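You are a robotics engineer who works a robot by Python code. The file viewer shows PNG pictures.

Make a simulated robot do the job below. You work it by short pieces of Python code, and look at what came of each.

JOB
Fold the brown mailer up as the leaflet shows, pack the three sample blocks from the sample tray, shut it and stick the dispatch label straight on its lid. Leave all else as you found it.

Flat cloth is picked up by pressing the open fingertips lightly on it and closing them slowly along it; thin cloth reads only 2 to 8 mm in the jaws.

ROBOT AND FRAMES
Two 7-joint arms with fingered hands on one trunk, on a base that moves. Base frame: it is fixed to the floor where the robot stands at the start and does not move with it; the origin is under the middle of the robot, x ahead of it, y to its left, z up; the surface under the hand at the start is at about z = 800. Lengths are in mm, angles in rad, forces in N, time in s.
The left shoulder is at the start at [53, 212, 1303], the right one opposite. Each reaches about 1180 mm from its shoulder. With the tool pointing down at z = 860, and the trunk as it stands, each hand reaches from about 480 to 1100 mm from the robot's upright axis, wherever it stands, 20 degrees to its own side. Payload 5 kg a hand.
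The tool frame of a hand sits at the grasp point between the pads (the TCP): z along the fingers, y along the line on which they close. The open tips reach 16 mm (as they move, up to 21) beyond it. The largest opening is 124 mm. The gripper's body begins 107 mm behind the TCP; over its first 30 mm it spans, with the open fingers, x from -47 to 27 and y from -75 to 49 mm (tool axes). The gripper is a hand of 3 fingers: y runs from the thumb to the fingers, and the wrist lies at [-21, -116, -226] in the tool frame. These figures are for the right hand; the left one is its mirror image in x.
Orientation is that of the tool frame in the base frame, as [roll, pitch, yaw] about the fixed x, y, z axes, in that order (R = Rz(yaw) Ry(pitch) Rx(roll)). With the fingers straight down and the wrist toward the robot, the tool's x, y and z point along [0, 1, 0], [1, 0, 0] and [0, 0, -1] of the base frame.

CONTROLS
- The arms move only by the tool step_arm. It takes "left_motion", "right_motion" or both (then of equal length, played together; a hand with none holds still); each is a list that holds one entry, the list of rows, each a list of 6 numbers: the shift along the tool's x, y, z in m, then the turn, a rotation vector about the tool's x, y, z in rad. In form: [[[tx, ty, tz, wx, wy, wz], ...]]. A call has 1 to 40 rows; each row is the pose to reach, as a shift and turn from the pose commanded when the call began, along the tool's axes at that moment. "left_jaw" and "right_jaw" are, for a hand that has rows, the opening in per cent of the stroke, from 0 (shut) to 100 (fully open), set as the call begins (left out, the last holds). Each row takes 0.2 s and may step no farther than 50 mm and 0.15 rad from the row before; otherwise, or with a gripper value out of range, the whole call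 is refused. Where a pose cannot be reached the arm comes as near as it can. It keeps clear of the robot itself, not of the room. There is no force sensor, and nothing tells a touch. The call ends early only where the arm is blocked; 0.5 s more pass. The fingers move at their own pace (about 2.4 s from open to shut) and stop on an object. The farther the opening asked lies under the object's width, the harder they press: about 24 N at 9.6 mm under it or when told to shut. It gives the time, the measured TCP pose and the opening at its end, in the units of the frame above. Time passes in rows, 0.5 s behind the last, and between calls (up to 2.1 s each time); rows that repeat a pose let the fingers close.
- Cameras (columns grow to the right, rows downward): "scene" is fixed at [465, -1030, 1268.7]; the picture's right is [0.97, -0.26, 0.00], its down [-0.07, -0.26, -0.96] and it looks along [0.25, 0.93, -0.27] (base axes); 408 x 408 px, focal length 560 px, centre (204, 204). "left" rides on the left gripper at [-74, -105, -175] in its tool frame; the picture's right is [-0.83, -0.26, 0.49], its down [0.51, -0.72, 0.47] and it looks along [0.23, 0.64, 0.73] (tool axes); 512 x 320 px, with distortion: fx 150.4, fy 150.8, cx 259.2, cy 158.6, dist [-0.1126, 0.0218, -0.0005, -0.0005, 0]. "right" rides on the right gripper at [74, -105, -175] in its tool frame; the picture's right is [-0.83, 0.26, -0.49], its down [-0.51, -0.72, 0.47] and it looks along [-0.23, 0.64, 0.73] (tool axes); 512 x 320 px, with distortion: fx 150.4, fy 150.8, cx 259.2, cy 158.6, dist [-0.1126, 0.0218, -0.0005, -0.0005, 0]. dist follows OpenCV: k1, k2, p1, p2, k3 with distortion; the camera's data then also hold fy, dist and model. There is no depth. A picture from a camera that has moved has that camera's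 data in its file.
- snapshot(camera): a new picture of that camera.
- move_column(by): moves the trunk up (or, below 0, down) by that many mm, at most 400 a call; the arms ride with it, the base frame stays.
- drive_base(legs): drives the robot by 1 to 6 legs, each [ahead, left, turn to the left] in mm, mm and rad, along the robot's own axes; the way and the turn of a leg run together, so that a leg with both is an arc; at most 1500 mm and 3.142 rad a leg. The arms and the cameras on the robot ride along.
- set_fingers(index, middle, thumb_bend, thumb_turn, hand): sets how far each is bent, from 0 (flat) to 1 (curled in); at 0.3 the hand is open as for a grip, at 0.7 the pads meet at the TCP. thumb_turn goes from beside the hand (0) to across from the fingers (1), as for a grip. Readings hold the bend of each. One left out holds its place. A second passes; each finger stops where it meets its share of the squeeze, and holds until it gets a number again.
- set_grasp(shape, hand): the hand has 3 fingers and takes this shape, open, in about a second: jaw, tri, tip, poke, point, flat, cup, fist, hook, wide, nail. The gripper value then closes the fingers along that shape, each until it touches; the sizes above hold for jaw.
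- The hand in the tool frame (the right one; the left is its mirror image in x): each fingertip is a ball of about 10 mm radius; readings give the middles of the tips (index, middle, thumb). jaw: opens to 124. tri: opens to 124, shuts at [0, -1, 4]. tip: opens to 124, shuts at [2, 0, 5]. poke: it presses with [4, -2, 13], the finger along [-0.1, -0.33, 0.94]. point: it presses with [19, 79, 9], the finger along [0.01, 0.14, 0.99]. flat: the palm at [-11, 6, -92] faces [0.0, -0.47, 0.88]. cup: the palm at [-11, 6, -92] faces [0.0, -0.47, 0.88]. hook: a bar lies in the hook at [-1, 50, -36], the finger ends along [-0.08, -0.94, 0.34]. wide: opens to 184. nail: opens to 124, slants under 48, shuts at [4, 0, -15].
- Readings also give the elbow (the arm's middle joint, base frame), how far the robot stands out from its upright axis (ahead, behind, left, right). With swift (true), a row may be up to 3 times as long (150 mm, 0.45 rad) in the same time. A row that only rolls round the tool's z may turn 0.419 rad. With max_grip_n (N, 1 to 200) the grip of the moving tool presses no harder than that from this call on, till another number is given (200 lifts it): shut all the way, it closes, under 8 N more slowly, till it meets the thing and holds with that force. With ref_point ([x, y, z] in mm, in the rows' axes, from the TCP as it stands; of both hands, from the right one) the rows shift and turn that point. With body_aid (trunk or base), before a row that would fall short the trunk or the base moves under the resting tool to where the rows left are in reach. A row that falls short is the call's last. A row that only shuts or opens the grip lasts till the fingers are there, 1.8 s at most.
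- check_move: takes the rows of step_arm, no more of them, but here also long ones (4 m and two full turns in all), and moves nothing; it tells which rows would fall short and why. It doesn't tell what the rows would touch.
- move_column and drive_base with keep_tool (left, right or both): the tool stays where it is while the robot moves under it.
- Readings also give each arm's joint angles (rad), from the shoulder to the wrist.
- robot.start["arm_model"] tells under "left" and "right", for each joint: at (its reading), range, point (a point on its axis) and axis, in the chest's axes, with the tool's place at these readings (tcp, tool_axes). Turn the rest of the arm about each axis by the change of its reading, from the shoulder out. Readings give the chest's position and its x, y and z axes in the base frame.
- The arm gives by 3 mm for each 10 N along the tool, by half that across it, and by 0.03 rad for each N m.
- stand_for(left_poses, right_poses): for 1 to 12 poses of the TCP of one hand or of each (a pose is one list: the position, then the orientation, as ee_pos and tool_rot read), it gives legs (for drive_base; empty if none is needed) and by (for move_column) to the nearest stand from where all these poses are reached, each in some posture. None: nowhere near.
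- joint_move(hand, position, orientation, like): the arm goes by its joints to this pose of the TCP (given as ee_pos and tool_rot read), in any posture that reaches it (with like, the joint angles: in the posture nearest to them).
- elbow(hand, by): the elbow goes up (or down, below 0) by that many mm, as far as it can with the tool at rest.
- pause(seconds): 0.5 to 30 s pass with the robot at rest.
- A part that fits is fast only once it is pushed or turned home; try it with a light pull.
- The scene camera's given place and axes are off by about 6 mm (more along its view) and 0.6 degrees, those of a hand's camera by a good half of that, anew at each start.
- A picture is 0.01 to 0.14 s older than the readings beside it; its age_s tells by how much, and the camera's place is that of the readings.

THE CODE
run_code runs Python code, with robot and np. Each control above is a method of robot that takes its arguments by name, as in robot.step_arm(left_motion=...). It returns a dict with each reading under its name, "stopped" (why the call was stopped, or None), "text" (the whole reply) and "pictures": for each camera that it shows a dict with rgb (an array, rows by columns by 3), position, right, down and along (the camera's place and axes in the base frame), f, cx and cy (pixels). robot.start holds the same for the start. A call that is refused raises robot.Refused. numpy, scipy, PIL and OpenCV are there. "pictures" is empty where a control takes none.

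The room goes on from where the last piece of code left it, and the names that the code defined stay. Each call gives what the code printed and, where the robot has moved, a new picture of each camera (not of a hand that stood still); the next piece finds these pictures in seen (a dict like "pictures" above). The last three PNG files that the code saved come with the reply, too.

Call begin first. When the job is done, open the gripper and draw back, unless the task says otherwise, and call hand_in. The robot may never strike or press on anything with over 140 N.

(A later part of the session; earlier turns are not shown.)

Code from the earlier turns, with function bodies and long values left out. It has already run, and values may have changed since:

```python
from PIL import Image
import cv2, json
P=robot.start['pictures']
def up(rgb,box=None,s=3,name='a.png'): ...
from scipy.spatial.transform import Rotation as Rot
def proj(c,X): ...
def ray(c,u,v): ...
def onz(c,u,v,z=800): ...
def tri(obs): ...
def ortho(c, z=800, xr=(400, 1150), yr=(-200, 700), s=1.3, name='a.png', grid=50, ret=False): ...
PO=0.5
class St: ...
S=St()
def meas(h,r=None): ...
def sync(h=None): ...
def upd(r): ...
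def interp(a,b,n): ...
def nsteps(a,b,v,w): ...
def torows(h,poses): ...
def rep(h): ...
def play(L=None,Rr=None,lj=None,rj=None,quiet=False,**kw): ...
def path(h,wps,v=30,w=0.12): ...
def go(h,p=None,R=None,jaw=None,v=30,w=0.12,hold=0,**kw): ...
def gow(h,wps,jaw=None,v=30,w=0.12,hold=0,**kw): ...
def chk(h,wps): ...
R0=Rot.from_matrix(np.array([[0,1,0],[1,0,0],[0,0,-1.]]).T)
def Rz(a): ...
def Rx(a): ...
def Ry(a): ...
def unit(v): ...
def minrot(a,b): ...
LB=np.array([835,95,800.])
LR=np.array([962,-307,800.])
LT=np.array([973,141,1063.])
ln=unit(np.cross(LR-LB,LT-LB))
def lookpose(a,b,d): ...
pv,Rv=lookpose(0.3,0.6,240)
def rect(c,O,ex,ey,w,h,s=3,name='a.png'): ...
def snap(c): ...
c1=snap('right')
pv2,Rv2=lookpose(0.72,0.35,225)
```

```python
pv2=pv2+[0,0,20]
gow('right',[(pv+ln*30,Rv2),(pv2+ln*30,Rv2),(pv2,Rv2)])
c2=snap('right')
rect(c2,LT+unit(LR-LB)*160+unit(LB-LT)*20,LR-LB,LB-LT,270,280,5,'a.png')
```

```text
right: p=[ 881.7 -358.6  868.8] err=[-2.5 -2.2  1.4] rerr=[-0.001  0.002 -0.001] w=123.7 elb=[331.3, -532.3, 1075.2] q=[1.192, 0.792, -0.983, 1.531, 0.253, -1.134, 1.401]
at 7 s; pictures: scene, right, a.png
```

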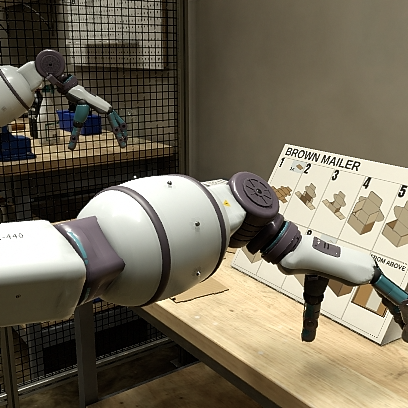

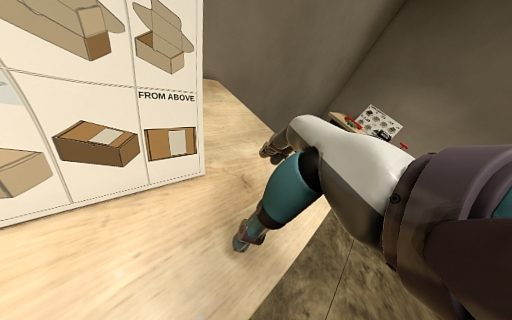

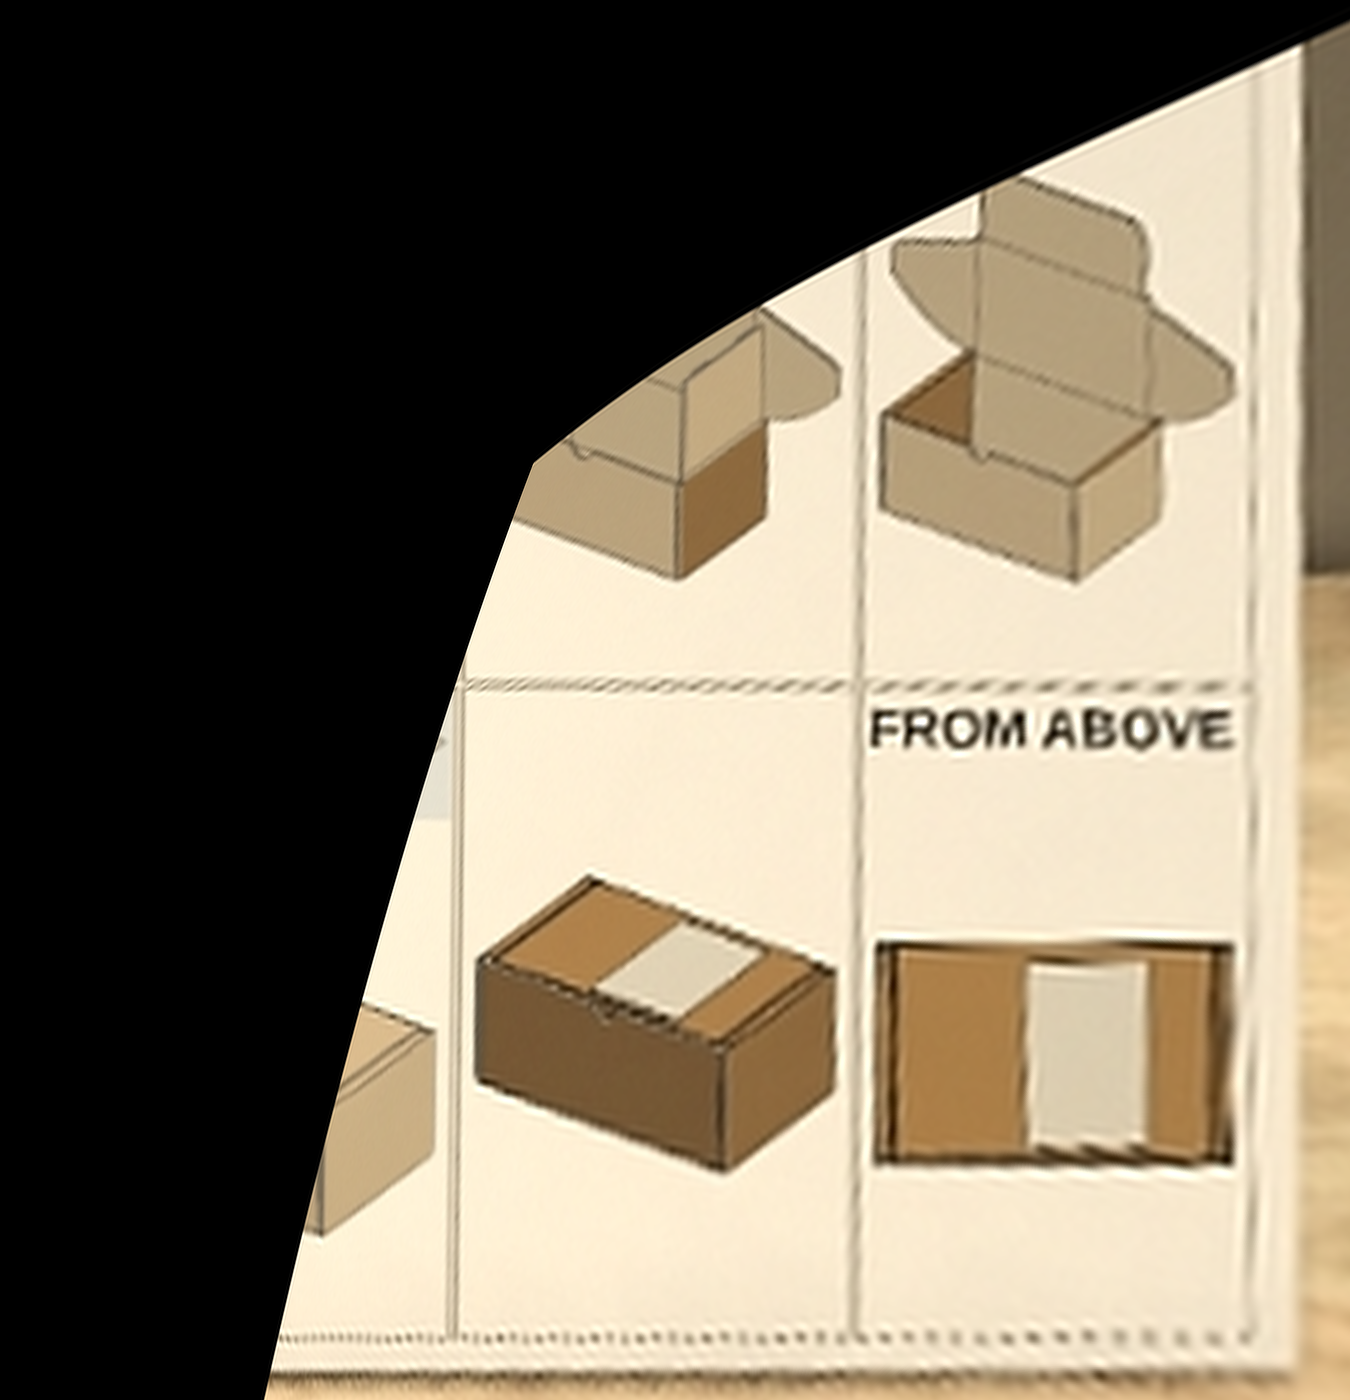

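```python
sc=P['scene']
ph=np.array(sc['position'])+np.array(sc['along'])*560+np.array(sc['right'])*50+np.array(sc['down'])*90
print(ph)
Rh=Rz(-15)*R0
gow('right',[(S.cmd['right'][0]+ln*120+[0,0,40],None),(ph,Rh)])
def handside(c,h,yr=(-190,160),zr=(-260,40),s=1.6,x=0):
    p,R=meas(h)
    W=int((yr[1]-yr[0])*s);H=int((zr[1]-zr[0])*s)
    ys=yr[0]+(np.arange(W)+.5)/s; zs=zr[0]+(np.arange(H)+.5)/s
    X=np.stack([np.full((H,W),x),np.repeat(ys[None],H,0),np.repeat(zs[:,None],W,1)],-1)@R.as_matrix().T+p
    uv=np.clip(np.nan_to_num(proj(c,X),nan=-100),-1000,2000).astype(np.float32)
    im=np.ascontiguousarray(cv2.remap(np.asarray(c['rgb']).astype(np.uint8),uv[...,0]-PO,uv[...,1]-PO,cv2.INTER_CUBIC))
    for y in range(-150,160,50):
        for z in range(-250,50,50):
            cv2.drawMarker(im,(int((y-yr[0])*s),int((z-zr[0])*s)),(255,0,0) if y==0 and z==0 else (255,255,0),cv2.MARKER_CROSS,7,1)
    return im
def lab(im,t): cv2.putText(im,t,(5,18),0,0.6,(255,60,60),2); return im
def tile(ims,n,name):
    ims=list(ims)
    while len(ims)%n: ims.append(np.zeros_like(ims[0]))
    Image.fromarray(np.vstack([np.hstack(ims[i:i+n]) for i in range(0,len(ims),n)])).save(name)
def jaw(h,v,n=2,**kw): return go(h,jaw=v,hold=n-1,quiet=True,**kw)
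ims=[];TIPS={}
def rec(t):
    TIPS[t]=(S.last['right_fingertips'],S.last['right_bend'],S.last['right_grip_width']);print(t,TIPS[t])
    ims.append(lab(handside(snap('scene'),'right'),t))
rec('jaw100')
jaw('right',40,8);rec('jaw40')
jaw('right',0,8);rec('jaw0')
upd(robot.set_grasp(shape='nail',hand='right'));rec('nail100')
jaw('right',35,10);rec('nail35')
jaw('right',0,8);rec('nail0')
tile(ims,3,'a.png');ims=[]
for sh in ['poke','point','flat','hook','fist','wide']:
    upd(robot.set_grasp(shape=sh,hand='right'));upd(robot.pause(seconds=1));rec(sh)
tile(ims,3,'b.png')
```

```text
[ 647.873 -545.003 1033.092]
right: p=[ 645.  -546.  1033.1] err=[-2.9 -1.   0. ] rerr=[ 0.005 -0.002 -0.003] w=123.7 elb=[112.1, -685.6, 1279.7] q=[1.136, 1.504, -0.834, 1.948, 1.051, -1.052, 0.824]
jaw100 ([[9.5, 71.2, 4.0], [-15.7, 71.9, 4.9], [-0.2, -72.1, 2.4]], [0.3, 0.3, 0.3, 0.97], 123.7)
jaw40 ([[7.6, 35.2, 4.6], [-14.9, 35.2, 5.0], [0.5, -36.3, 3.1]], [0.54, 0.54, 0.54, 1.0], 50.4)
jaw0 ([[11.1, 4.0, 5.7], [-15.3, 1.5, 2.8], [0.4, -5.3, 2.2]], [0.71, 0.72, 0.71, 1.0], 0.0)
nail100 ([[1.2, 68.4, 4.3], [-12.7, -5.2, -55.3], [-0.2, -66.8, 4.1]], [0.31, 0.92, 0.33, 0.98], 115.5)
nail35 ([[4.0, 31.0, -15.1], [-13.7, -4.2, -57.1], [2.7, -32.2, -17.2]], [0.67, 0.93, 0.48, 1.0], 42.9)
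nail0 ([[6.9, 4.0, -14.8], [-12.4, -2.2, -71.2], [3.6, -9.1, -16.3]], [0.76, 1.0, 0.54, 1.0], 0.2)
poke ([[3.5, 1.4, 4.0], [-13.2, -3.8, -56.6], [8.8, -3.9, -50.5]], [0.7, 0.93, 1.0, 1.0], 0.2)
point ([[19.1, 78.6, -0.1], [-14.0, -8.7, -69.6], [22.9, 37.2, -32.8]], [0.28, 1.0, 0.99, 0.87], 0.2)
flat ([[15.3, 113.0, -23.3], [-14.7, 131.3, -24.5], [52.1, 68.4, -58.4]], [0.03, 0.0, 0.32, 0.0], 0.2)
hook ([[12.4, 42.4, -19.4], [-14.0, 46.8, -12.4], [61.5, 59.3, -51.2]], [0.59, 0.52, 0.76, 0.13], 39.8)
fist ([[7.9, -5.4, -69.7], [-13.4, -9.0, -70.2], [26.5, 20.4, -23.0]], [1.0, 1.0, 0.85, 0.83], 0.0)
wide ([[7.0, 100.7, -19.3], [-16.3, 100.7, -18.2], [0.6, -103.6, -20.0]], [0.15, 0.16, 0.0, 1.0], 183.6)
at 41 s; pictures: scene, right, a.png, b.png
```

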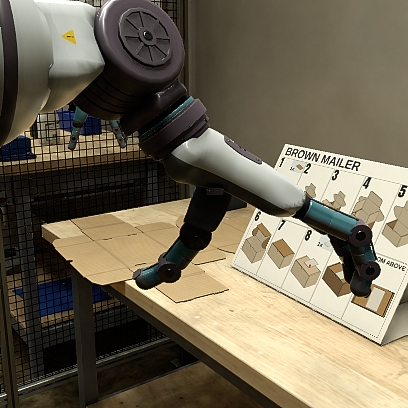

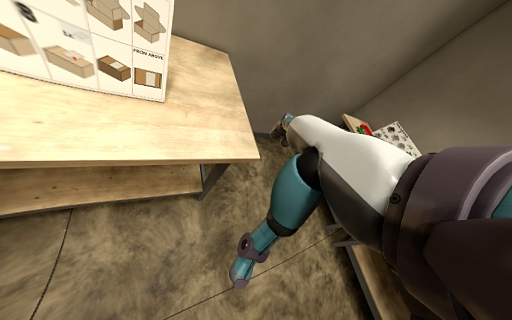

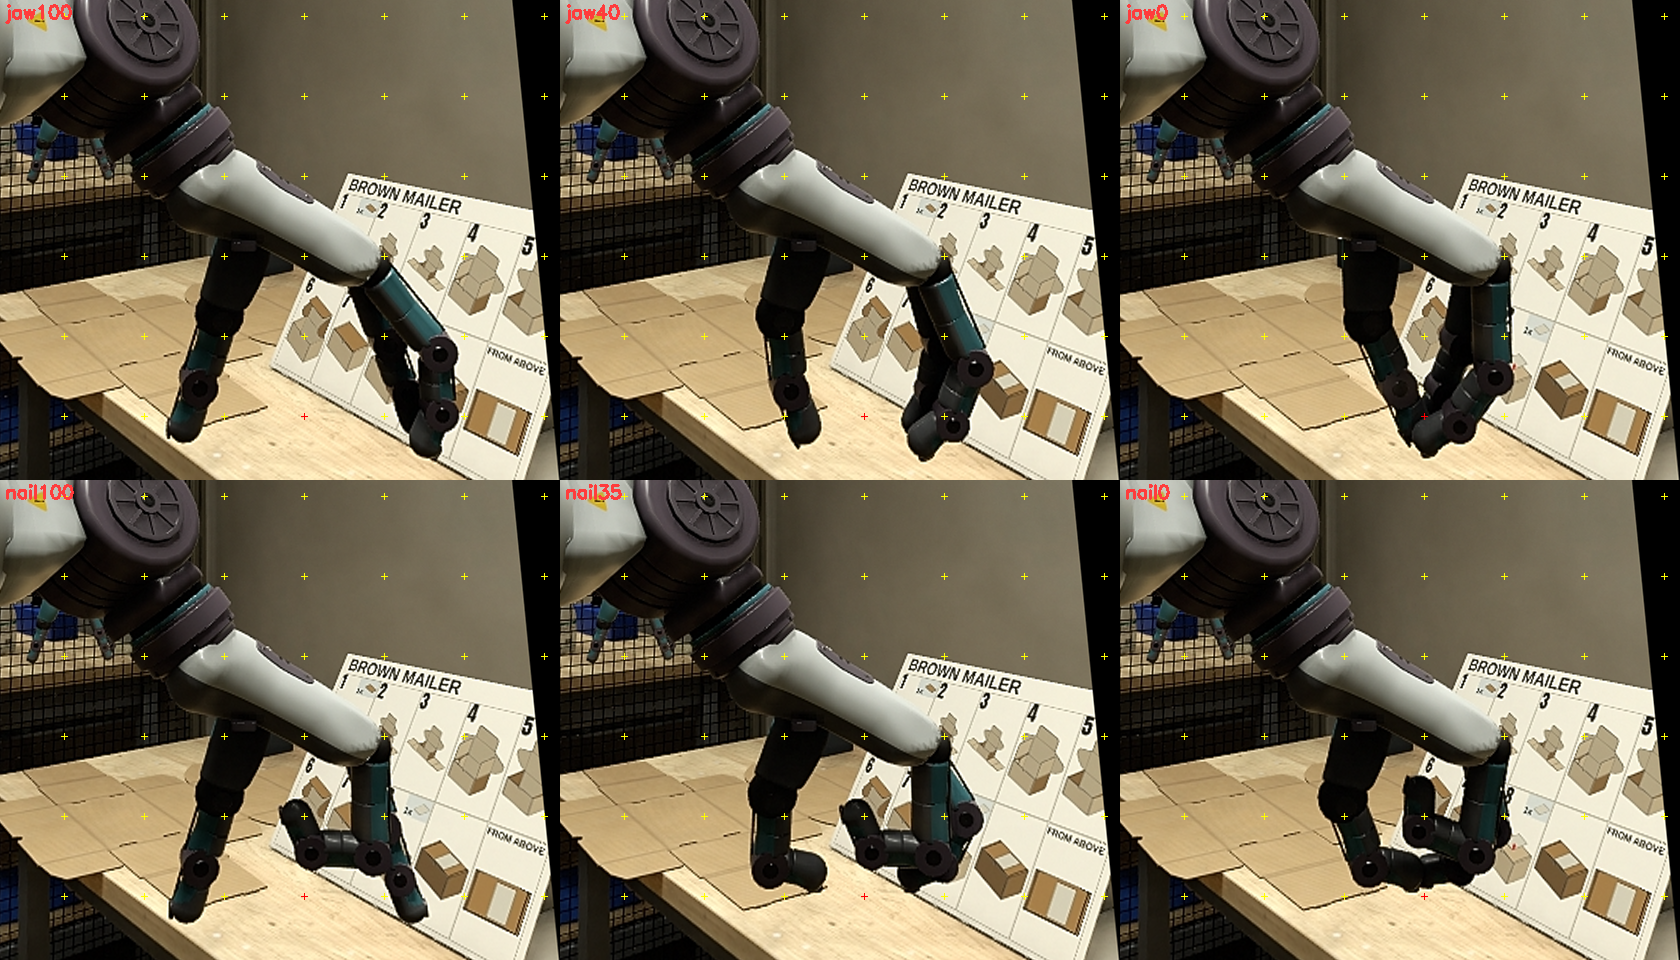

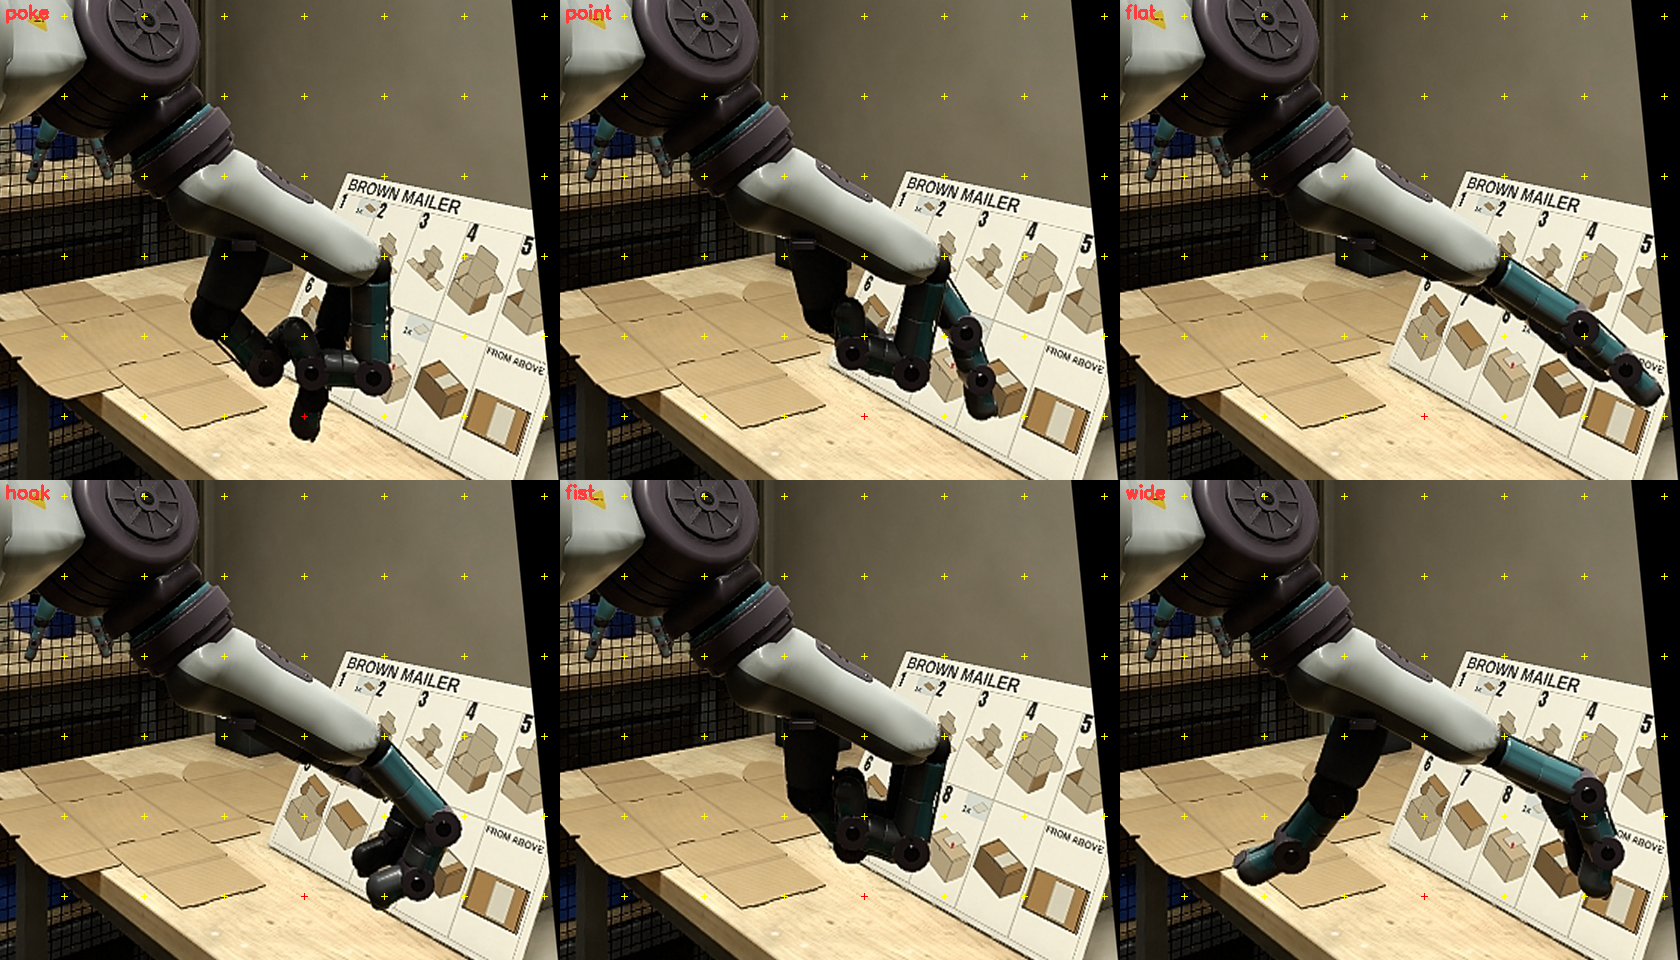

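```python
upd(robot.set_grasp(shape='jaw',hand='right'))
def go2(L=None,R=None,v=30,w=0.12,lj=None,rj=None,hold=0,**kw):
    a=path('left',L,v,w) if L else None; b=path('right',R,v,w) if R else None
    n=max(len(a or []),len(b or []))+hold
    if a:a+=[a[-1]]*(n-len(a))
    if b:b+=[b[-1]]*(n-len(b))
    return play(a,b,lj,rj,**kw)
go2([([600,330,1050],R0)],[([600,-200,1050],R0)])
r=upd(robot.drive_base(legs=[[20,-80,0],[0,0,0.26]]));sync()
print(r['text'])
```

```text
left: p=[ 600.   331.3 1049.9] err=[ 0.   1.3 -0.1] rerr=[0.001 0.001 0.   ] w=123.7 elb=[203.7, 549.5, 997.3] q=[0.716, 0.787, -0.056, 2.271, 0.737, -1.756, 0.518]
right: p=[ 598.6 -201.8 1051.8] err=[-1.4 -1.8  1.8] rerr=[-0.002 -0.    -0.004] w=123.6 elb=[293.2, -604.4, 1154.4] q=[1.316, 1.016, -0.925, 2.33, 0.812, -1.581, 1.098]
time_s: 48.4
left_ee_pos: [515.6, 394.5, 1051.5]
left_tool_rot: [-3.14, -0.001, 1.83]
left_grip_width: 123.7
left_shape: jaw
left_bend: [0.3, 0.3, 0.3, 0.97]
left_fingertips: [[-8.4, 71.1, 4.1], [16.9, 71.1, 5.2], [0.4, -72.2, 2.1]]
left_joint angles: [0.716, 0.785, -0.054, 2.272, 0.737, -1.756, 0.518]
left_elbow: [74.4, 500.5, 993.2]
right_ee_pos: [651.2, -121.3, 1050.7]
right_tool_rot: [3.141, 0.003, 1.83]
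right_grip_width: 123.6
right_shape: jaw
right_bend: [0.3, 0.3, 0.29, 0.97]
right_fingertips: [[7.9, 70.4, 3.9], [-15.7, 71.4, 3.7], [0.1, -71.9, 1.8]]
right_joint angles: [1.316, 1.014, -0.925, 2.33, 0.812, -1.583, 1.098]
right_elbow: [458.7, -587.8, 1159.4]
trunk travel left (down, up): [-490.0, 73.0]
robot x, y, heading: [19.1, -83.4, 0.257]
stands out: [696.0, 260.0, 644.0, 692.0]
chest position: [55.4, -73.1, 1308.6]
chest axes: [[0.9021, 0.2412, -0.3579], [-0.2579, 0.9662, 0.0009], [0.346, 0.0915, 0.9338]]
at 48 s; pictures: scene, right, left
```

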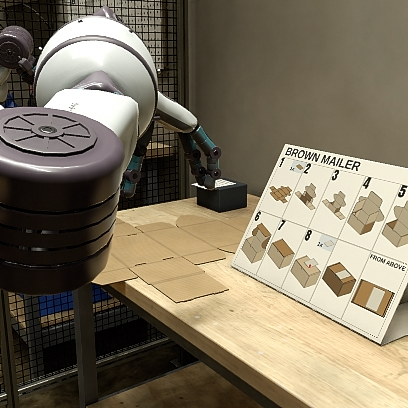

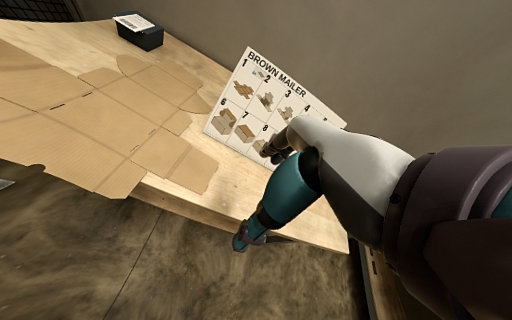

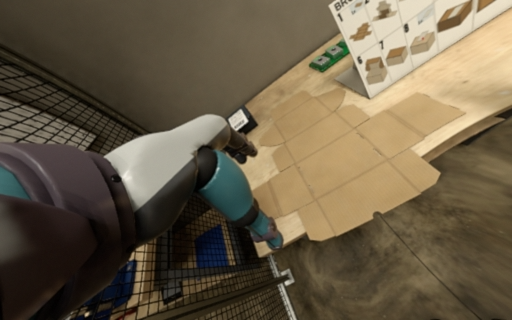

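```python
class Fr:
    def __init__(s,o,yaw): s.o=np.array(o,float); s.yaw=yaw; s.R=Rz(yaw)
    def p(s,v): return s.o+s.R.apply(np.array(v,float))
    def i(s,v): return s.R.inv().apply(np.array(v,float)-s.o)
    def pose(s,v,R): return (s.p(v),s.R*R)
B=Fr([650,268,800],15.2)
def orthoB(c,z=2,ar=(-200,400),br=(-350,350),s=1.8,name='a.png',grid=50,F=None):
    F=F or B
    H=int((ar[1]-ar[0])*s);W=int((br[1]-br[0])*s)
    xs=ar[1]-(np.arange(H)+.5)/s; ys=br[1]-(np.arange(W)+.5)/s
    X=np.stack([np.repeat(xs[:,None],W,1),np.repeat(ys[None],H,0),np.full((H,W),z)],-1)@F.R.as_matrix().T+F.o
    uv=np.clip(np.nan_to_num(proj(c,X),nan=-100),-1000,2000).astype(np.float32)
    im=np.ascontiguousarray(cv2.remap(np.asarray(c['rgb']).astype(np.uint8),uv[...,0]-PO,uv[...,1]-PO,cv2.INTER_CUBIC))
    if grid:
        for x in range(int(np.ceil(ar[0]/grid)*grid),int(ar[1]),grid):
            r=int((ar[1]-x)*s); cv2.putText(im,str(x),(2,r-2),0,0.4,(0,255,255),1)
            for y in range(int(np.ceil(br[0]/grid)*grid),int(br[1]),grid):
                cv2.drawMarker(im,(int((br[1]-y)*s),r),(0,80,255),cv2.MARKER_CROSS,7,1)
        for y in range(int(np.ceil(br[0]/grid)*grid),int(br[1]),grid):
            cv2.putText(im,str(y),(int((br[1]-y)*s)-12,12),0,0.4,(0,255,255),1)
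    if name: Image.fromarray(im).save(name)
    return im
VIEWS=[]
go('left',*B.pose([-120,280,260],R0))
go('right',*B.pose([-10,-130,70],R0));upd(robot.pause(seconds=0.5))
c=snap('right');VIEWS.append(c);orthoB(c,ar=(-200,250),br=(-250,350),s=2.4,name='a.png')
```

```text
left: p=[ 459.8  505.2 1059.9] err=[-1.  -1.5 -0.1] rerr=[-0.001 -0.001  0.005] w=123.7 elb=[-10.8, 520.2, 1012.5] q=[0.501, 0.885, 0.271, 2.199, 0.899, -1.658, 0.332]
right: p=[674.1 141.5 868.4] err=[-0.3  1.6 -1.6] rerr=[0.002 0.001 0.004] w=123.6 elb=[512.5, -342.5, 1028.1] q=[1.253, 0.436, -1.21, 1.862, 0.382, -1.532, 1.203]
at 54 s; pictures: scene, right, left, a.png
```

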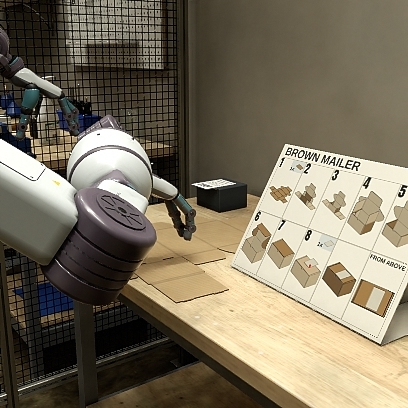

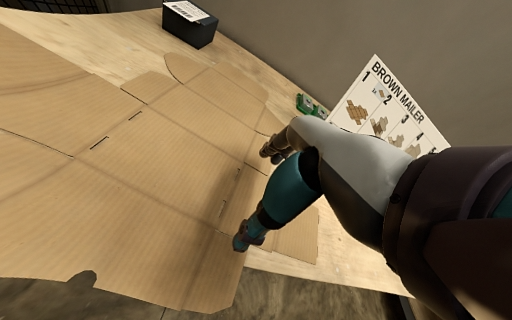

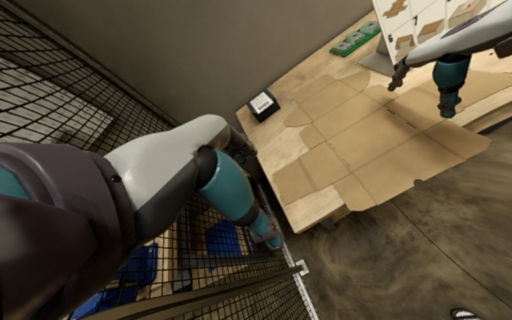

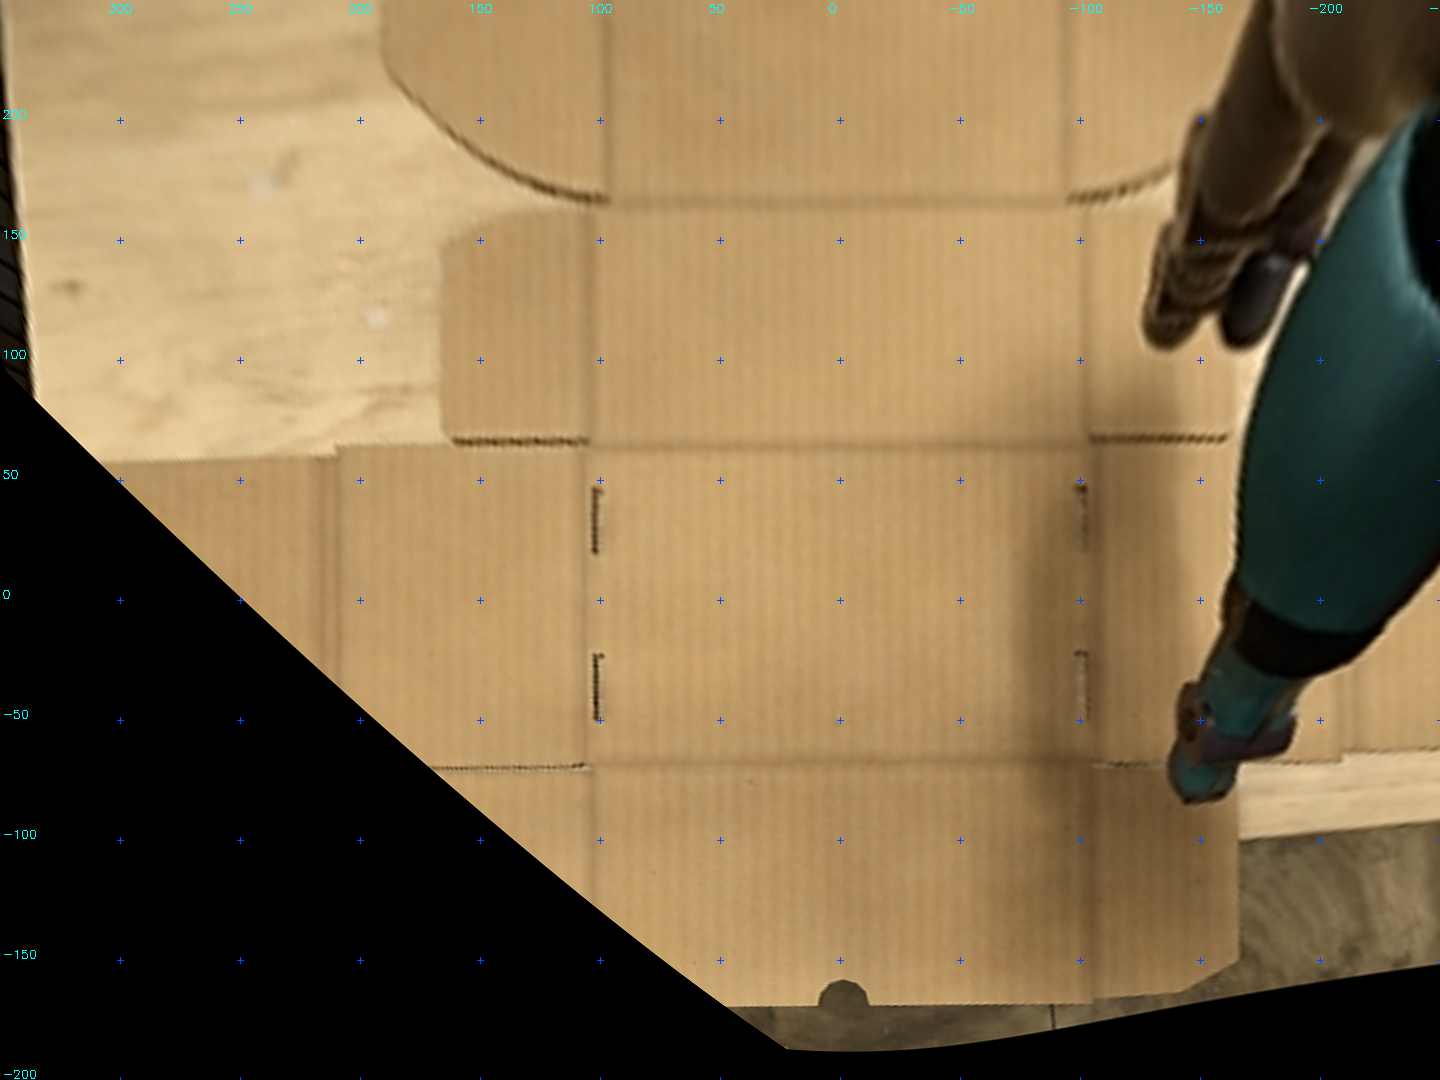

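```python
gow('right',[B.pose([-10,-60,110],R0),B.pose([240,-40,110],R0)]);upd(robot.pause(seconds=0.5))
c=snap('right');VIEWS.append(c);orthoB(c,ar=(100,520),br=(-100,330),s=2.2,name='a.png')
gow('right',[B.pose([60,-40,110],R0),B.pose([40,80,70],R0)]);upd(robot.pause(seconds=0.5))
c=snap('right');VIEWS.append(c);orthoB(c,ar=(-130,130),br=(80,350),s=3,name='b.png')
```

```text
right: p=[889.7 294.6 908.2] err=[-2.4  2.3 -1.8] rerr=[-0.001  0.007  0.004] w=123.6 elb=[551.2, -129.4, 1126.1] q=[1.522, 0.017, -1.14, 0.948, 0.511, -1.208, 0.883]
right: p=[667.7 355.6 869.2] err=[ 0.1 -0.1 -0.8] rerr=[ 0.001 -0.001  0.001] w=123.6 elb=[511.1, -132.4, 1049.7] q=[1.354, 0.002, -1.267, 1.4, 0.332, -1.504, 1.225]
at 61 s; pictures: scene, right, a.png, b.png
```

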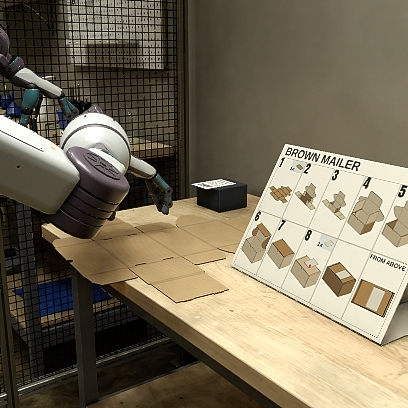

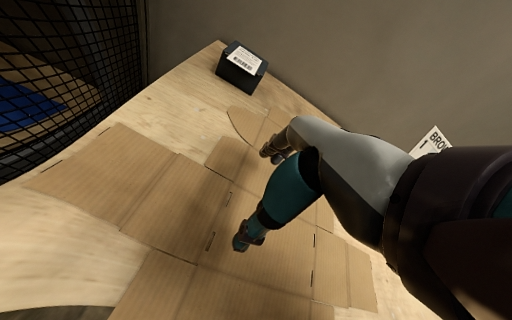

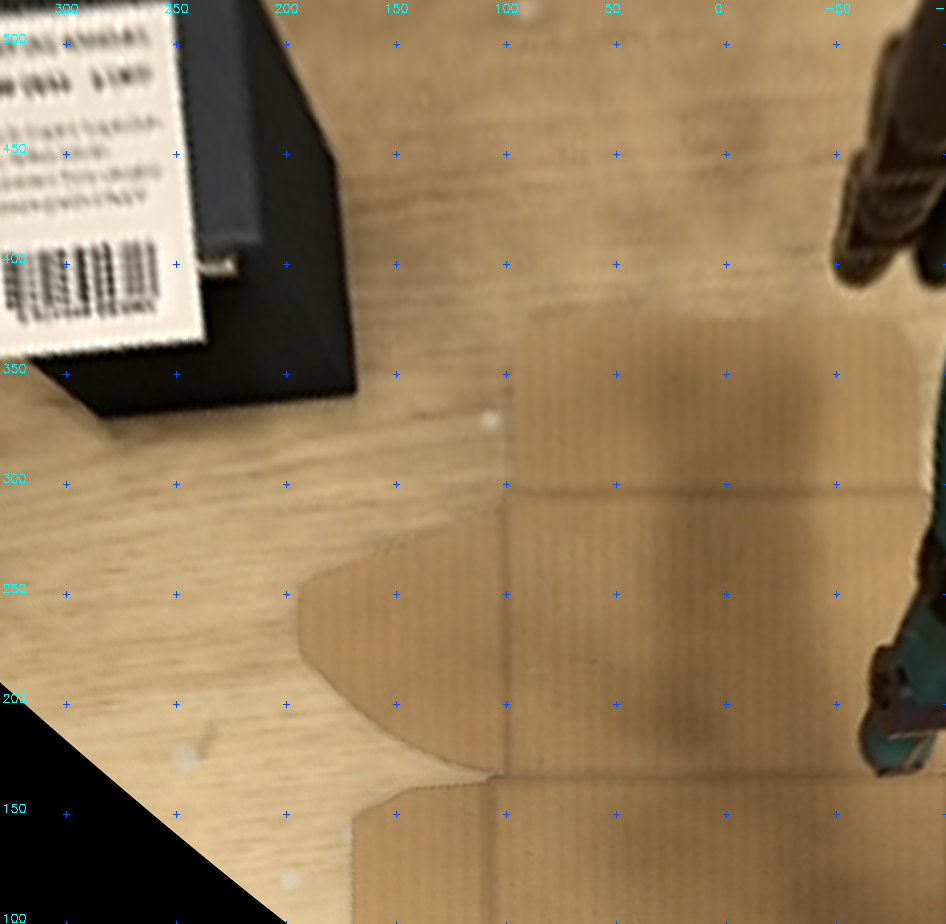

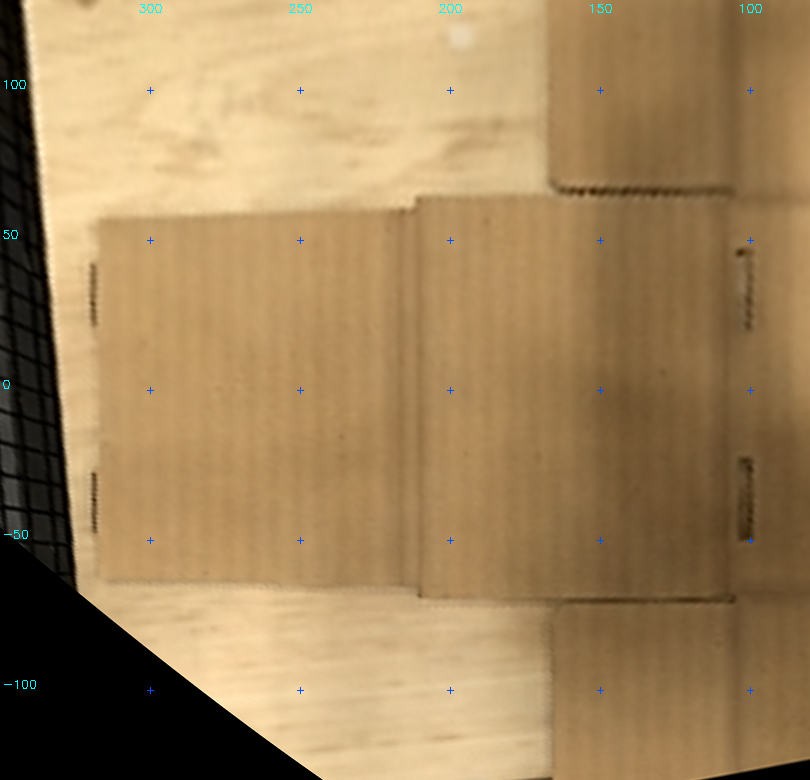

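```python
B=Fr(B.p([-2,0.5,0]),15.3)
def mir(p,sa=1,sb=1): return [(a*sa,b*sb) for a,b in p]
ear=[(67.5,103.5),(67.5,161),(72,166.5),(148,166.5),(163,143),(165.5,103.5)]
dust=[(167.5,96),(170,112),(180,138),(197,163),(225,190),(252,190),(260,182),(291,96)]
PAN={'base':(None,None,None,[(-66,-107),(66,-107),(66,107),(-66,107)]),
'f':('base',(-66,0),(-1,0),[(-66,-103.5),(-66,103.5),(-167.5,103.5),(-167.5,-103.5)]),
'k':('base',(66,0),(1,0),[(66,-103.5),(66,103.5),(167.5,103.5),(167.5,-103.5)]),
'fl':('f',(0,103.5),(0,1),mir(ear,-1,1)),'fr':('f',(0,-103.5),(0,-1),mir(ear,-1,-1)),
'kl':('k',(0,103.5),(0,1),ear),'kr':('k',(0,-103.5),(0,-1),mir(ear,1,-1)),
'lid':('k',(167.5,0),(1,0),[(167.5,-96),(167.5,96),(297.5,96),(297.5,-96)]),
'dl':('lid',(0,96),(0,1),dust),'dr':('lid',(0,-96),(0,-1),mir(dust,1,-1)),
't':('lid',(297.5,0),(1,0),[(297.5,-94),(297.5,94),(360,91),(375,85),(379,76),(379,-76),(375,-85),(360,-91)])}
for s_,sg in(('l',1),('r',-1)):
    PAN['s'+s_]=('base',(0,107*sg),(0,sg),mir([(-67,107),(67,107),(67,210),(-67,210)],1,sg))
    PAN['p'+s_]=('s'+s_,(0,210*sg),(0,sg),mir([(-63,210),(63,210),(63,216.5),(-63,216.5)],1,sg))
    PAN['i'+s_]=('p'+s_,(0,216.5*sg),(0,sg),mir([(-63,216.5),(63,216.5),(60.5,317),(-60.5,317)],1,sg))
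ANG={k:0. for k in PAN}
def ptf(k,A):
    par,pt,d,_=PAN[k]
    if par is None: return np.eye(3),np.array([0,0,1.])
    Rp,tp=ptf(par,A); q=np.array([*pt,0.]); Rh=Rot.from_rotvec(np.cross([*d,0],[0,0,1])*np.radians(A.get(k,0))).as_matrix()
    return Rp@Rh,Rp@(q-Rh@q)+tp
def ppt(k,a,b,z=0,A=None,**kw):
    A={**(A or ANG),**kw};R,t=ptf(k,A);return R@np.array([a,b,z],float)+t
def ppoly(k,A):
    R,t=ptf(k,A);return np.c_[np.array(PAN[k][3]),np.zeros(len(PAN[k][3]))]@R.T+t
def over(c,A=None,s=3,name='a.png',box=None,only=None,F=None,pts=None):
    A=A or ANG;F=F or B
    im=cv2.resize(np.asarray(c['rgb']).astype(np.uint8),None,fx=s,fy=s,interpolation=cv2.INTER_CUBIC)
    for k in (only if only is not None else PAN):
        Q=ppoly(k,A)
        for i in range(len(Q)):
            n=max(2,int(np.linalg.norm(Q[i]-Q[i-1])/6))
            uv=proj(c,F.p(np.linspace(Q[i-1],Q[i],n)))*s
            for u in uv:
                if np.isfinite(u).all() and abs(u).max()<5000: cv2.circle(im,(int(u[0]),int(u[1])),1,(0,255,255),-1)
    for q in (pts if pts is not None else []):
        u=proj(c,F.p(q))*s
        if np.isfinite(u).all(): cv2.drawMarker(im,(int(u[0]),int(u[1])),(255,0,255),cv2.MARKER_CROSS,9,1)
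    if box: im=im[box[1]*s:box[3]*s,box[0]*s:box[2]*s]
    if name: Image.fromarray(im).save(name)
    return im
from scipy.optimize import brentq,least_squares
def chain(root,tip,Ls,k,sg):
    root=np.array(root,float);tip=np.array(tip,float);d=tip[1:]-root[1:];D=min(np.linalg.norm(d),sum(Ls)-.01)
    def pts(b):
        an=np.array([0,b,b+k*b])*sg; return np.cumsum(np.c_[np.cos(an),np.sin(an)]*np.array(Ls)[:,None],0)
    try:b=brentq(lambda b:np.linalg.norm(pts(b)[-1])-D,0,2.1)
    except: b=2.1
    Q=pts(b);a=np.arctan2(d[1],d[0])-np.arctan2(Q[-1][1],Q[-1][0]);c_,s_=np.cos(a),np.sin(a)
    Q=Q@np.array([[c_,s_],[-s_,c_]])+root[1:];f=np.cumsum(Ls)/sum(Ls)
    out=[root]+[np.r_[root[0]+(tip[0]-root[0])*f[i],Q[i]] for i in range(2)]+[tip]
    return out
def handsph(h,tips=None):
    T=np.array(tips if tips is not None else S.last[h+'_fingertips'],float); m=1 if h=='right' else -1
    T=T*[m,1,1];sp=[]
    def seg(a,b,r0,r1,nm):
        n=max(2,int(np.linalg.norm(np.array(a)-b)/7))
        for t in np.linspace(0,1,n): sp.append((*(np.array(a)*(1-t)+np.array(b)*t),r0+(r1-r0)*t,nm))
    for i,x in((0,12),(1,-14)):
        c=chain((x,42,-96),T[i],[60,38,22],0.7,1)
        for j in range(3): seg(c[j],c[j+1],[13,12,11][j],[12,11,10][j],i)
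    c=chain((8,-40,-104),T[2],[45,46,23],0.9,-1)
    for j in range(3): seg(c[j],c[j+1],[19,13,12][j],[15,12,10][j],2)
    for x in(-18,12): seg((x,-58,-140),(x,32,-102),24,17,3)
    seg((-12,-72,-162),(-21,-116,-226),38,52,4); seg((74,-105,-175),(40,-90,-172),20,15,5)
    sp=np.array(sp);sp[:,0]*=m;return sp
PARTS=['index','middle','thumb','palm','wrist','cam']
def polydist(X,poly,R,t):
    Y=(X-t)@R;Q=np.array(poly,float);ins=np.ones(len(X),bool);dm=np.full(len(X),1e9)
    ar=np.sum(Q[:,0]*np.roll(Q[:,1],-1)-Q[:,1]*np.roll(Q[:,0],-1))
    for i in range(len(Q)):
        e=Q[i]-Q[i-1];v=Y[:,:2]-Q[i-1];ins&=(e[0]*v[:,1]-e[1]*v[:,0])*ar>=0
        tt=np.clip(v@e/(e@e),0,1);dm=np.minimum(dm,np.linalg.norm(v-tt[:,None]*e,axis=1))
    dm[ins]=0;return np.hypot(dm,Y[:,2])
def worldsph(h,pose,tips=None):
    sp=handsph(h,tips);return pose[1].apply(sp[:,:3])+pose[0],sp[:,3],sp[:,4].astype(int)
lex=unit(LR-LB);ley=unit(np.cross(ln,lex))
def clear(h,pose,A=None,tips=None,lim=12,other=None):
    A=A or ANG;W,r,nm=worldsph(h,pose,tips);X=B.i(W);out={}
    for k in PAN:
        d=polydist(X,PAN[k][3],*ptf(k,A))-r-1;out[k]=d
    u=W[:,0]*.9397+W[:,1]*.342;v=-W[:,0]*.342+W[:,1]*.9397
    out['table']=np.linalg.norm(np.c_[np.maximum(588-u,0),np.maximum(v-358,0),np.maximum(W[:,2]-800,0)],axis=1)-r
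    out['leaflet']=polydist(W,[(0,0),(425,0),(425,303),(0,303)],np.c_[lex,ley,ln],LB)-r
    if other is not None:
        W2,r2,_=other;out['other']=(np.linalg.norm(W[:,None]-W2[None],axis=2)-r2[None]).min(1)-r
    return {k:(int(round(d.min())),PARTS[nm[d.argmin()]]) for k,d in out.items() if d.min()<lim}
def oth(h):
    o='left' if h=='right' else 'right';return worldsph(o,S.cmd[o])
over(VIEWS[0],name='a.png',s=2,box=(0,0,360,320));over(seen['left'] if 'left' in seen else snap('left'),name='b.png',s=2)
```

```text
at 61 s; pictures: a.png, b.png
```

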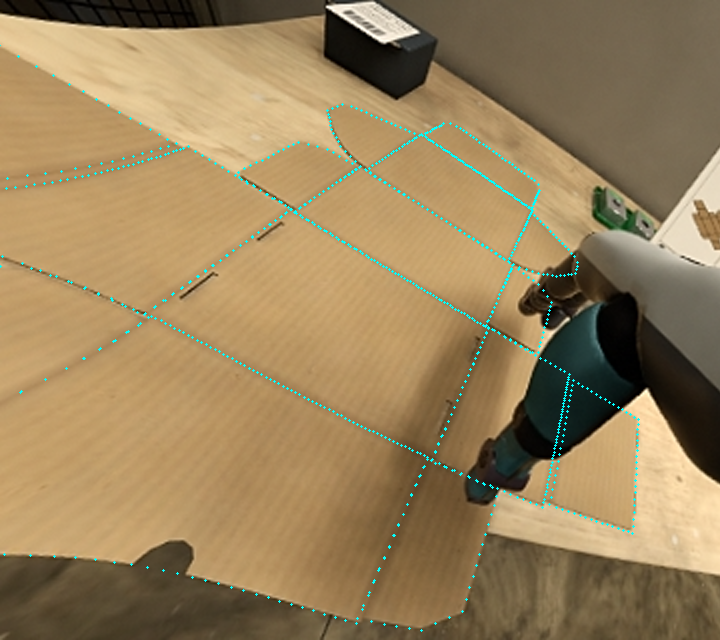

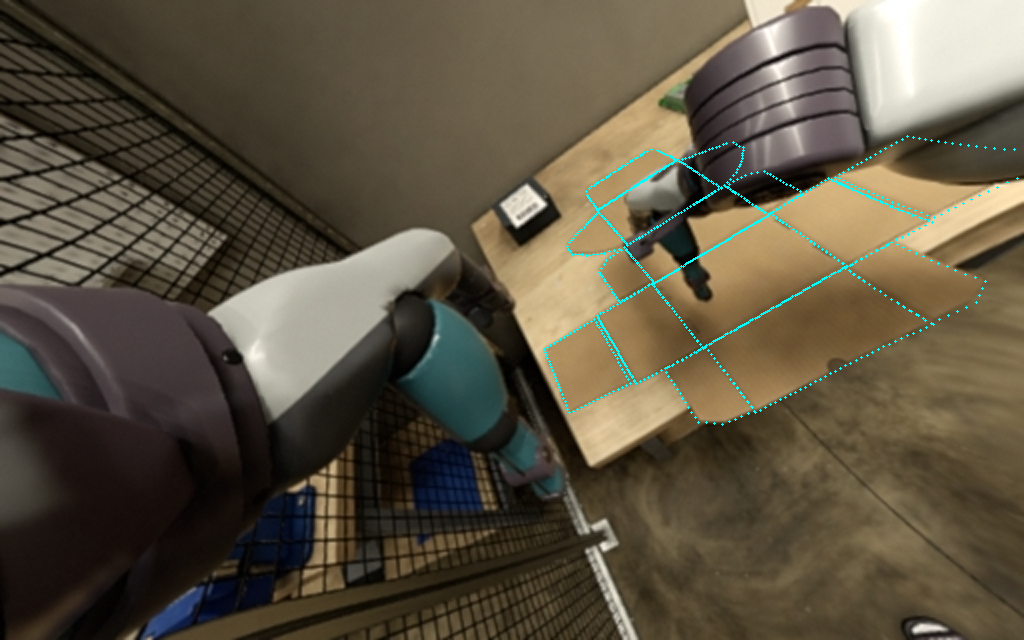

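```python
def tipsB(h):
    p,R=meas(h);return B.i(R.apply(np.array(S.last[h+'_fingertips']))+p)
def goB(h,p,R=None,**k): return go(h,B.p(p) if p is not None else None,None if R is None else B.R*R,**k)
def cB(h): return B.i(S.cmd[h][0]),B.R.inv()*S.cmd[h][1]
def rel(h,d,**k): return go(h,S.cmd[h][0]+B.R.apply(np.array(d,float)),None,**k)
def wB(L): return [(B.p(p) if p is not None else None,None if R is None else B.R*R) for p,R in L]
def tippose(R,q,tip): return np.array(q,float)-R.apply(np.array(tip,float)),R
gow('right',wB([([40,40,130],R0),([-100,-250,160],R0)]))
upd(robot.set_grasp(shape='flat',hand='right'))
RL=Rz(-65)*R0
gow('left',wB([([0,120,200],RL),([32,20,60],RL),([32,20,25],RL)]),jaw=45)
print(tipsB('left').round(1),clear('left',B.pose([32,20,16],RL),{**ANG,'f':125},lim=40))
for z in [21,19,17,15,13]:
    goB('left',[32,20,z],quiet=True);print(z,B.i(meas('left')[0]).round(1),tipsB('left')[:,2].round(1))
print(S.last['right_fingertips'])
```

```text
right: p=[617.9   1.8 959.8] err=[ 0.4  1.4 -0.2] rerr=[ 0.007 -0.002  0.003] w=123.6 elb=[491.8, -477.8, 1068.6] q=[1.232, 0.728, -1.079, 2.262, 0.525, -1.667, 1.208]
left: p=[674.1 296.  825. ] err=[0.6 0.3 0. ] rerr=[-0.    -0.     0.003] w=56.2 elb=[182.4, 421.9, 955.5] q=[0.88, 0.539, -0.415, 1.585, 1.117, -1.37, -0.731]
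[[ 41.2 -18.4  19.4]
 [ 61.9  -7.   21.5]
 [ 16.3  55.2  21.5]] {'base': (-2, 'index'), 'f': (-4, 'thumb'), 'k': (1, 'middle'), 'fl': (22, 'thumb'), 'sl': (39, 'thumb'), 'table': (0, 'index')}
21 [31.7 20.2 21.1] [15.5 17.6 17.6]
19 [31.6 18.4 18.7] [13.1 15.2 15.2]
17 [31.7 18.4 18.6] [13.  15.1 15.1]
15 [31.7 18.2 18.4] [12.8 15.  14.9]
13 [31.8 18.  18.7] [14.  15.4 14.9]
[[15.7, 118.6, -29.8], [-14.8, 130.8, -24.1], [51.4, 69.0, -58.0]]
at 72 s; pictures: scene, right, left
```

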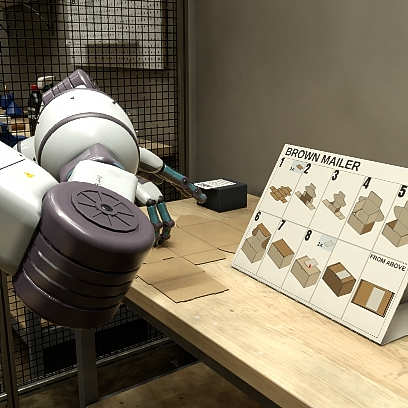

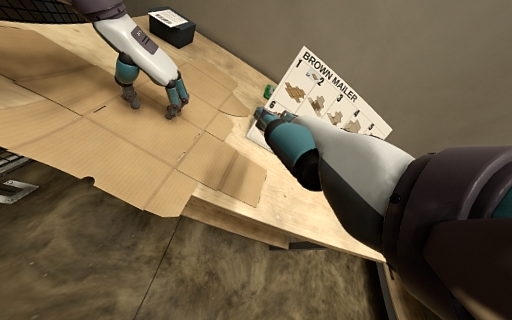

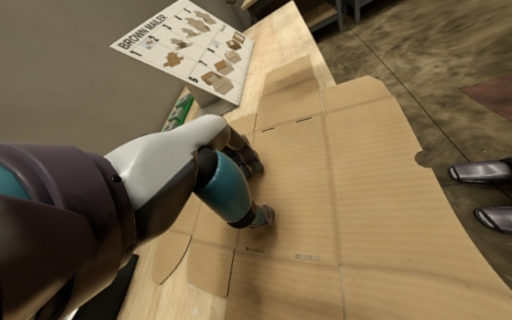

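```python
RL=Rz(-88)*R0
gow('left',wB([([32,20,30],None),([38,10,30],RL)]),v=10)
goB('left',[38,10,15.5],v=4);print(tipsB('left').round(1),clear('left',meas('left'),{**ANG,'f':130},lim=30))
TF=np.array(S.last['right_fingertips']);tm=TF[1]
RF=Rz(30)*Ry(-14)*R0
print('finger dir',RF.apply(unit(tm-[-14,42,-96])))
def fpath(th,r=84,b=-20,off=11.5):
    t=np.radians(th);return np.array([-66-r*np.cos(t)-off*np.sin(t),b,1+r*np.sin(t)-off*np.cos(t)])
wp=[tippose(RF,q,tm) for q in ([-215,-55,80],[-215,-55,-30],[-152,-20,-30])]+[tippose(RF,fpath(t),tm) for t in (0,30,60,90,125)]
for w_,t in zip(wp,[0,0,0,10,35,60,90,125]): print(w_[0].round(),clear('right',B.pose(*w_),{**ANG,'f':t},lim=25,other=oth('right')))
print(chk('right',wB(wp)))
```

```text
left: p=[682.3 286.1 828.9] err=[ 0.3 -1.5 -1.1] rerr=[ 0.001 -0.005  0.003] w=55.7 elb=[231.4, 421.0, 977.3] q=[1.002, 0.504, -0.483, 1.426, 1.283, -1.534, -1.117]
left: p=[682.9 286.9 819.1] err=[ 0.9 -0.7  3.6] rerr=[-0.002 -0.006  0.004] w=55.7 elb=[229.7, 418.3, 973.3] q=[0.995, 0.499, -0.485, 1.41, 1.279, -1.52, -1.134]
[[ 30.9 -28.4  13.8]
 [ 55.2 -27.4  15.8]
 [ 37.3  47.7  15.5]] {'base': (2, 'index'), 'f': (16, 'thumb'), 'k': (7, 'middle'), 'table': (4, 'index')}
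finger dir [ 0.78838903  0.447092   -0.42255352]
[-327. -103.   25.] {}
[-327. -103.  -85.] {}
[-264.  -68.  -85.] {'f': (-4, 'middle')}
[-262.  -68.  -66.] {'f': (-6, 'middle')}
[-257.  -68.  -22.] {'f': (-1, 'middle')}
[-230.  -68.   13.] {'f': (0, 'middle')}
[-190.  -68.   30.] {'f': (0, 'middle')}
[-140.  -68.   21.] {'f': (0, 'middle')}
every row is in reach
right fingertips at the last pose, as now bent (base frame): [[595.0, 254.0, 880.0], [627.0, 242.0, 876.0], [532.0, 240.0, 894.0]]
at 75 s; pictures: scene, left
```

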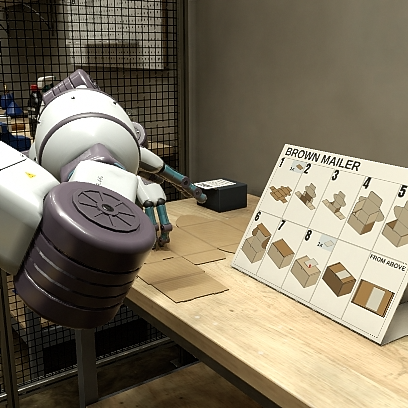

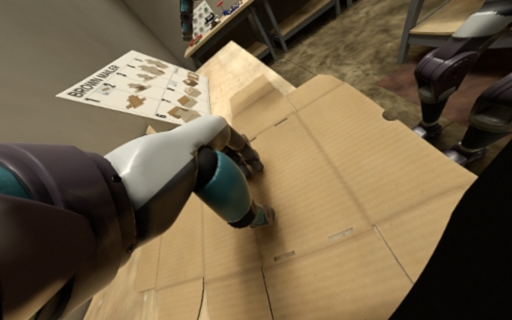

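```python
gow('right',wB([([-250,-200,140],RF)]+[tippose(RF,q,tm) for q in ([-215,-55,80],[-215,-55,-36])]))
gow('right',wB([tippose(RF,q,tm) for q in ([-152,-20,-36],)]),v=15)
gow('right',wB([tippose(RF,fpath(t),tm) for t in range(0,61,10)]),v=10)
print(tipsB('right').round(1))
over(snap('left'),{**ANG,'f':60},s=2,name='a.png',box=(150,0,512,320))
```

```text
right: p=[507.1   7.7 944.2] err=[147.7 -74.8 235.2] rerr=[-0.04   0.064 -0.157] w=119.0 elb=[449.4, -532.0, 1056.9] q=[1.121, 0.848, -1.196, 2.512, 0.316, -1.419, 1.094]
right: p=[565.1  49.5 940.7] err=[154.2 -83.4 231.7] rerr=[-0.041  0.067 -0.154] w=119.0 elb=[473.4, -493.8, 1054.9] q=[1.175, 0.757, -1.176, 2.347, 0.375, -1.37, 1.037]
right: p=[ 606.9   56.6 1041.6] err=[163.2 -85.3 228.6] rerr=[-0.041  0.067 -0.154] w=119.0 elb=[516.0, -475.4, 1107.5] q=[1.342, 0.73, -1.07, 2.318, 0.609, -1.457, 0.979]
[[   3.7 -138.6  290.9]
 [  26.8 -162.3  286.9]
 [ -59.1 -124.9  310.9]]
at 81 s; pictures: scene, right, a.png
```

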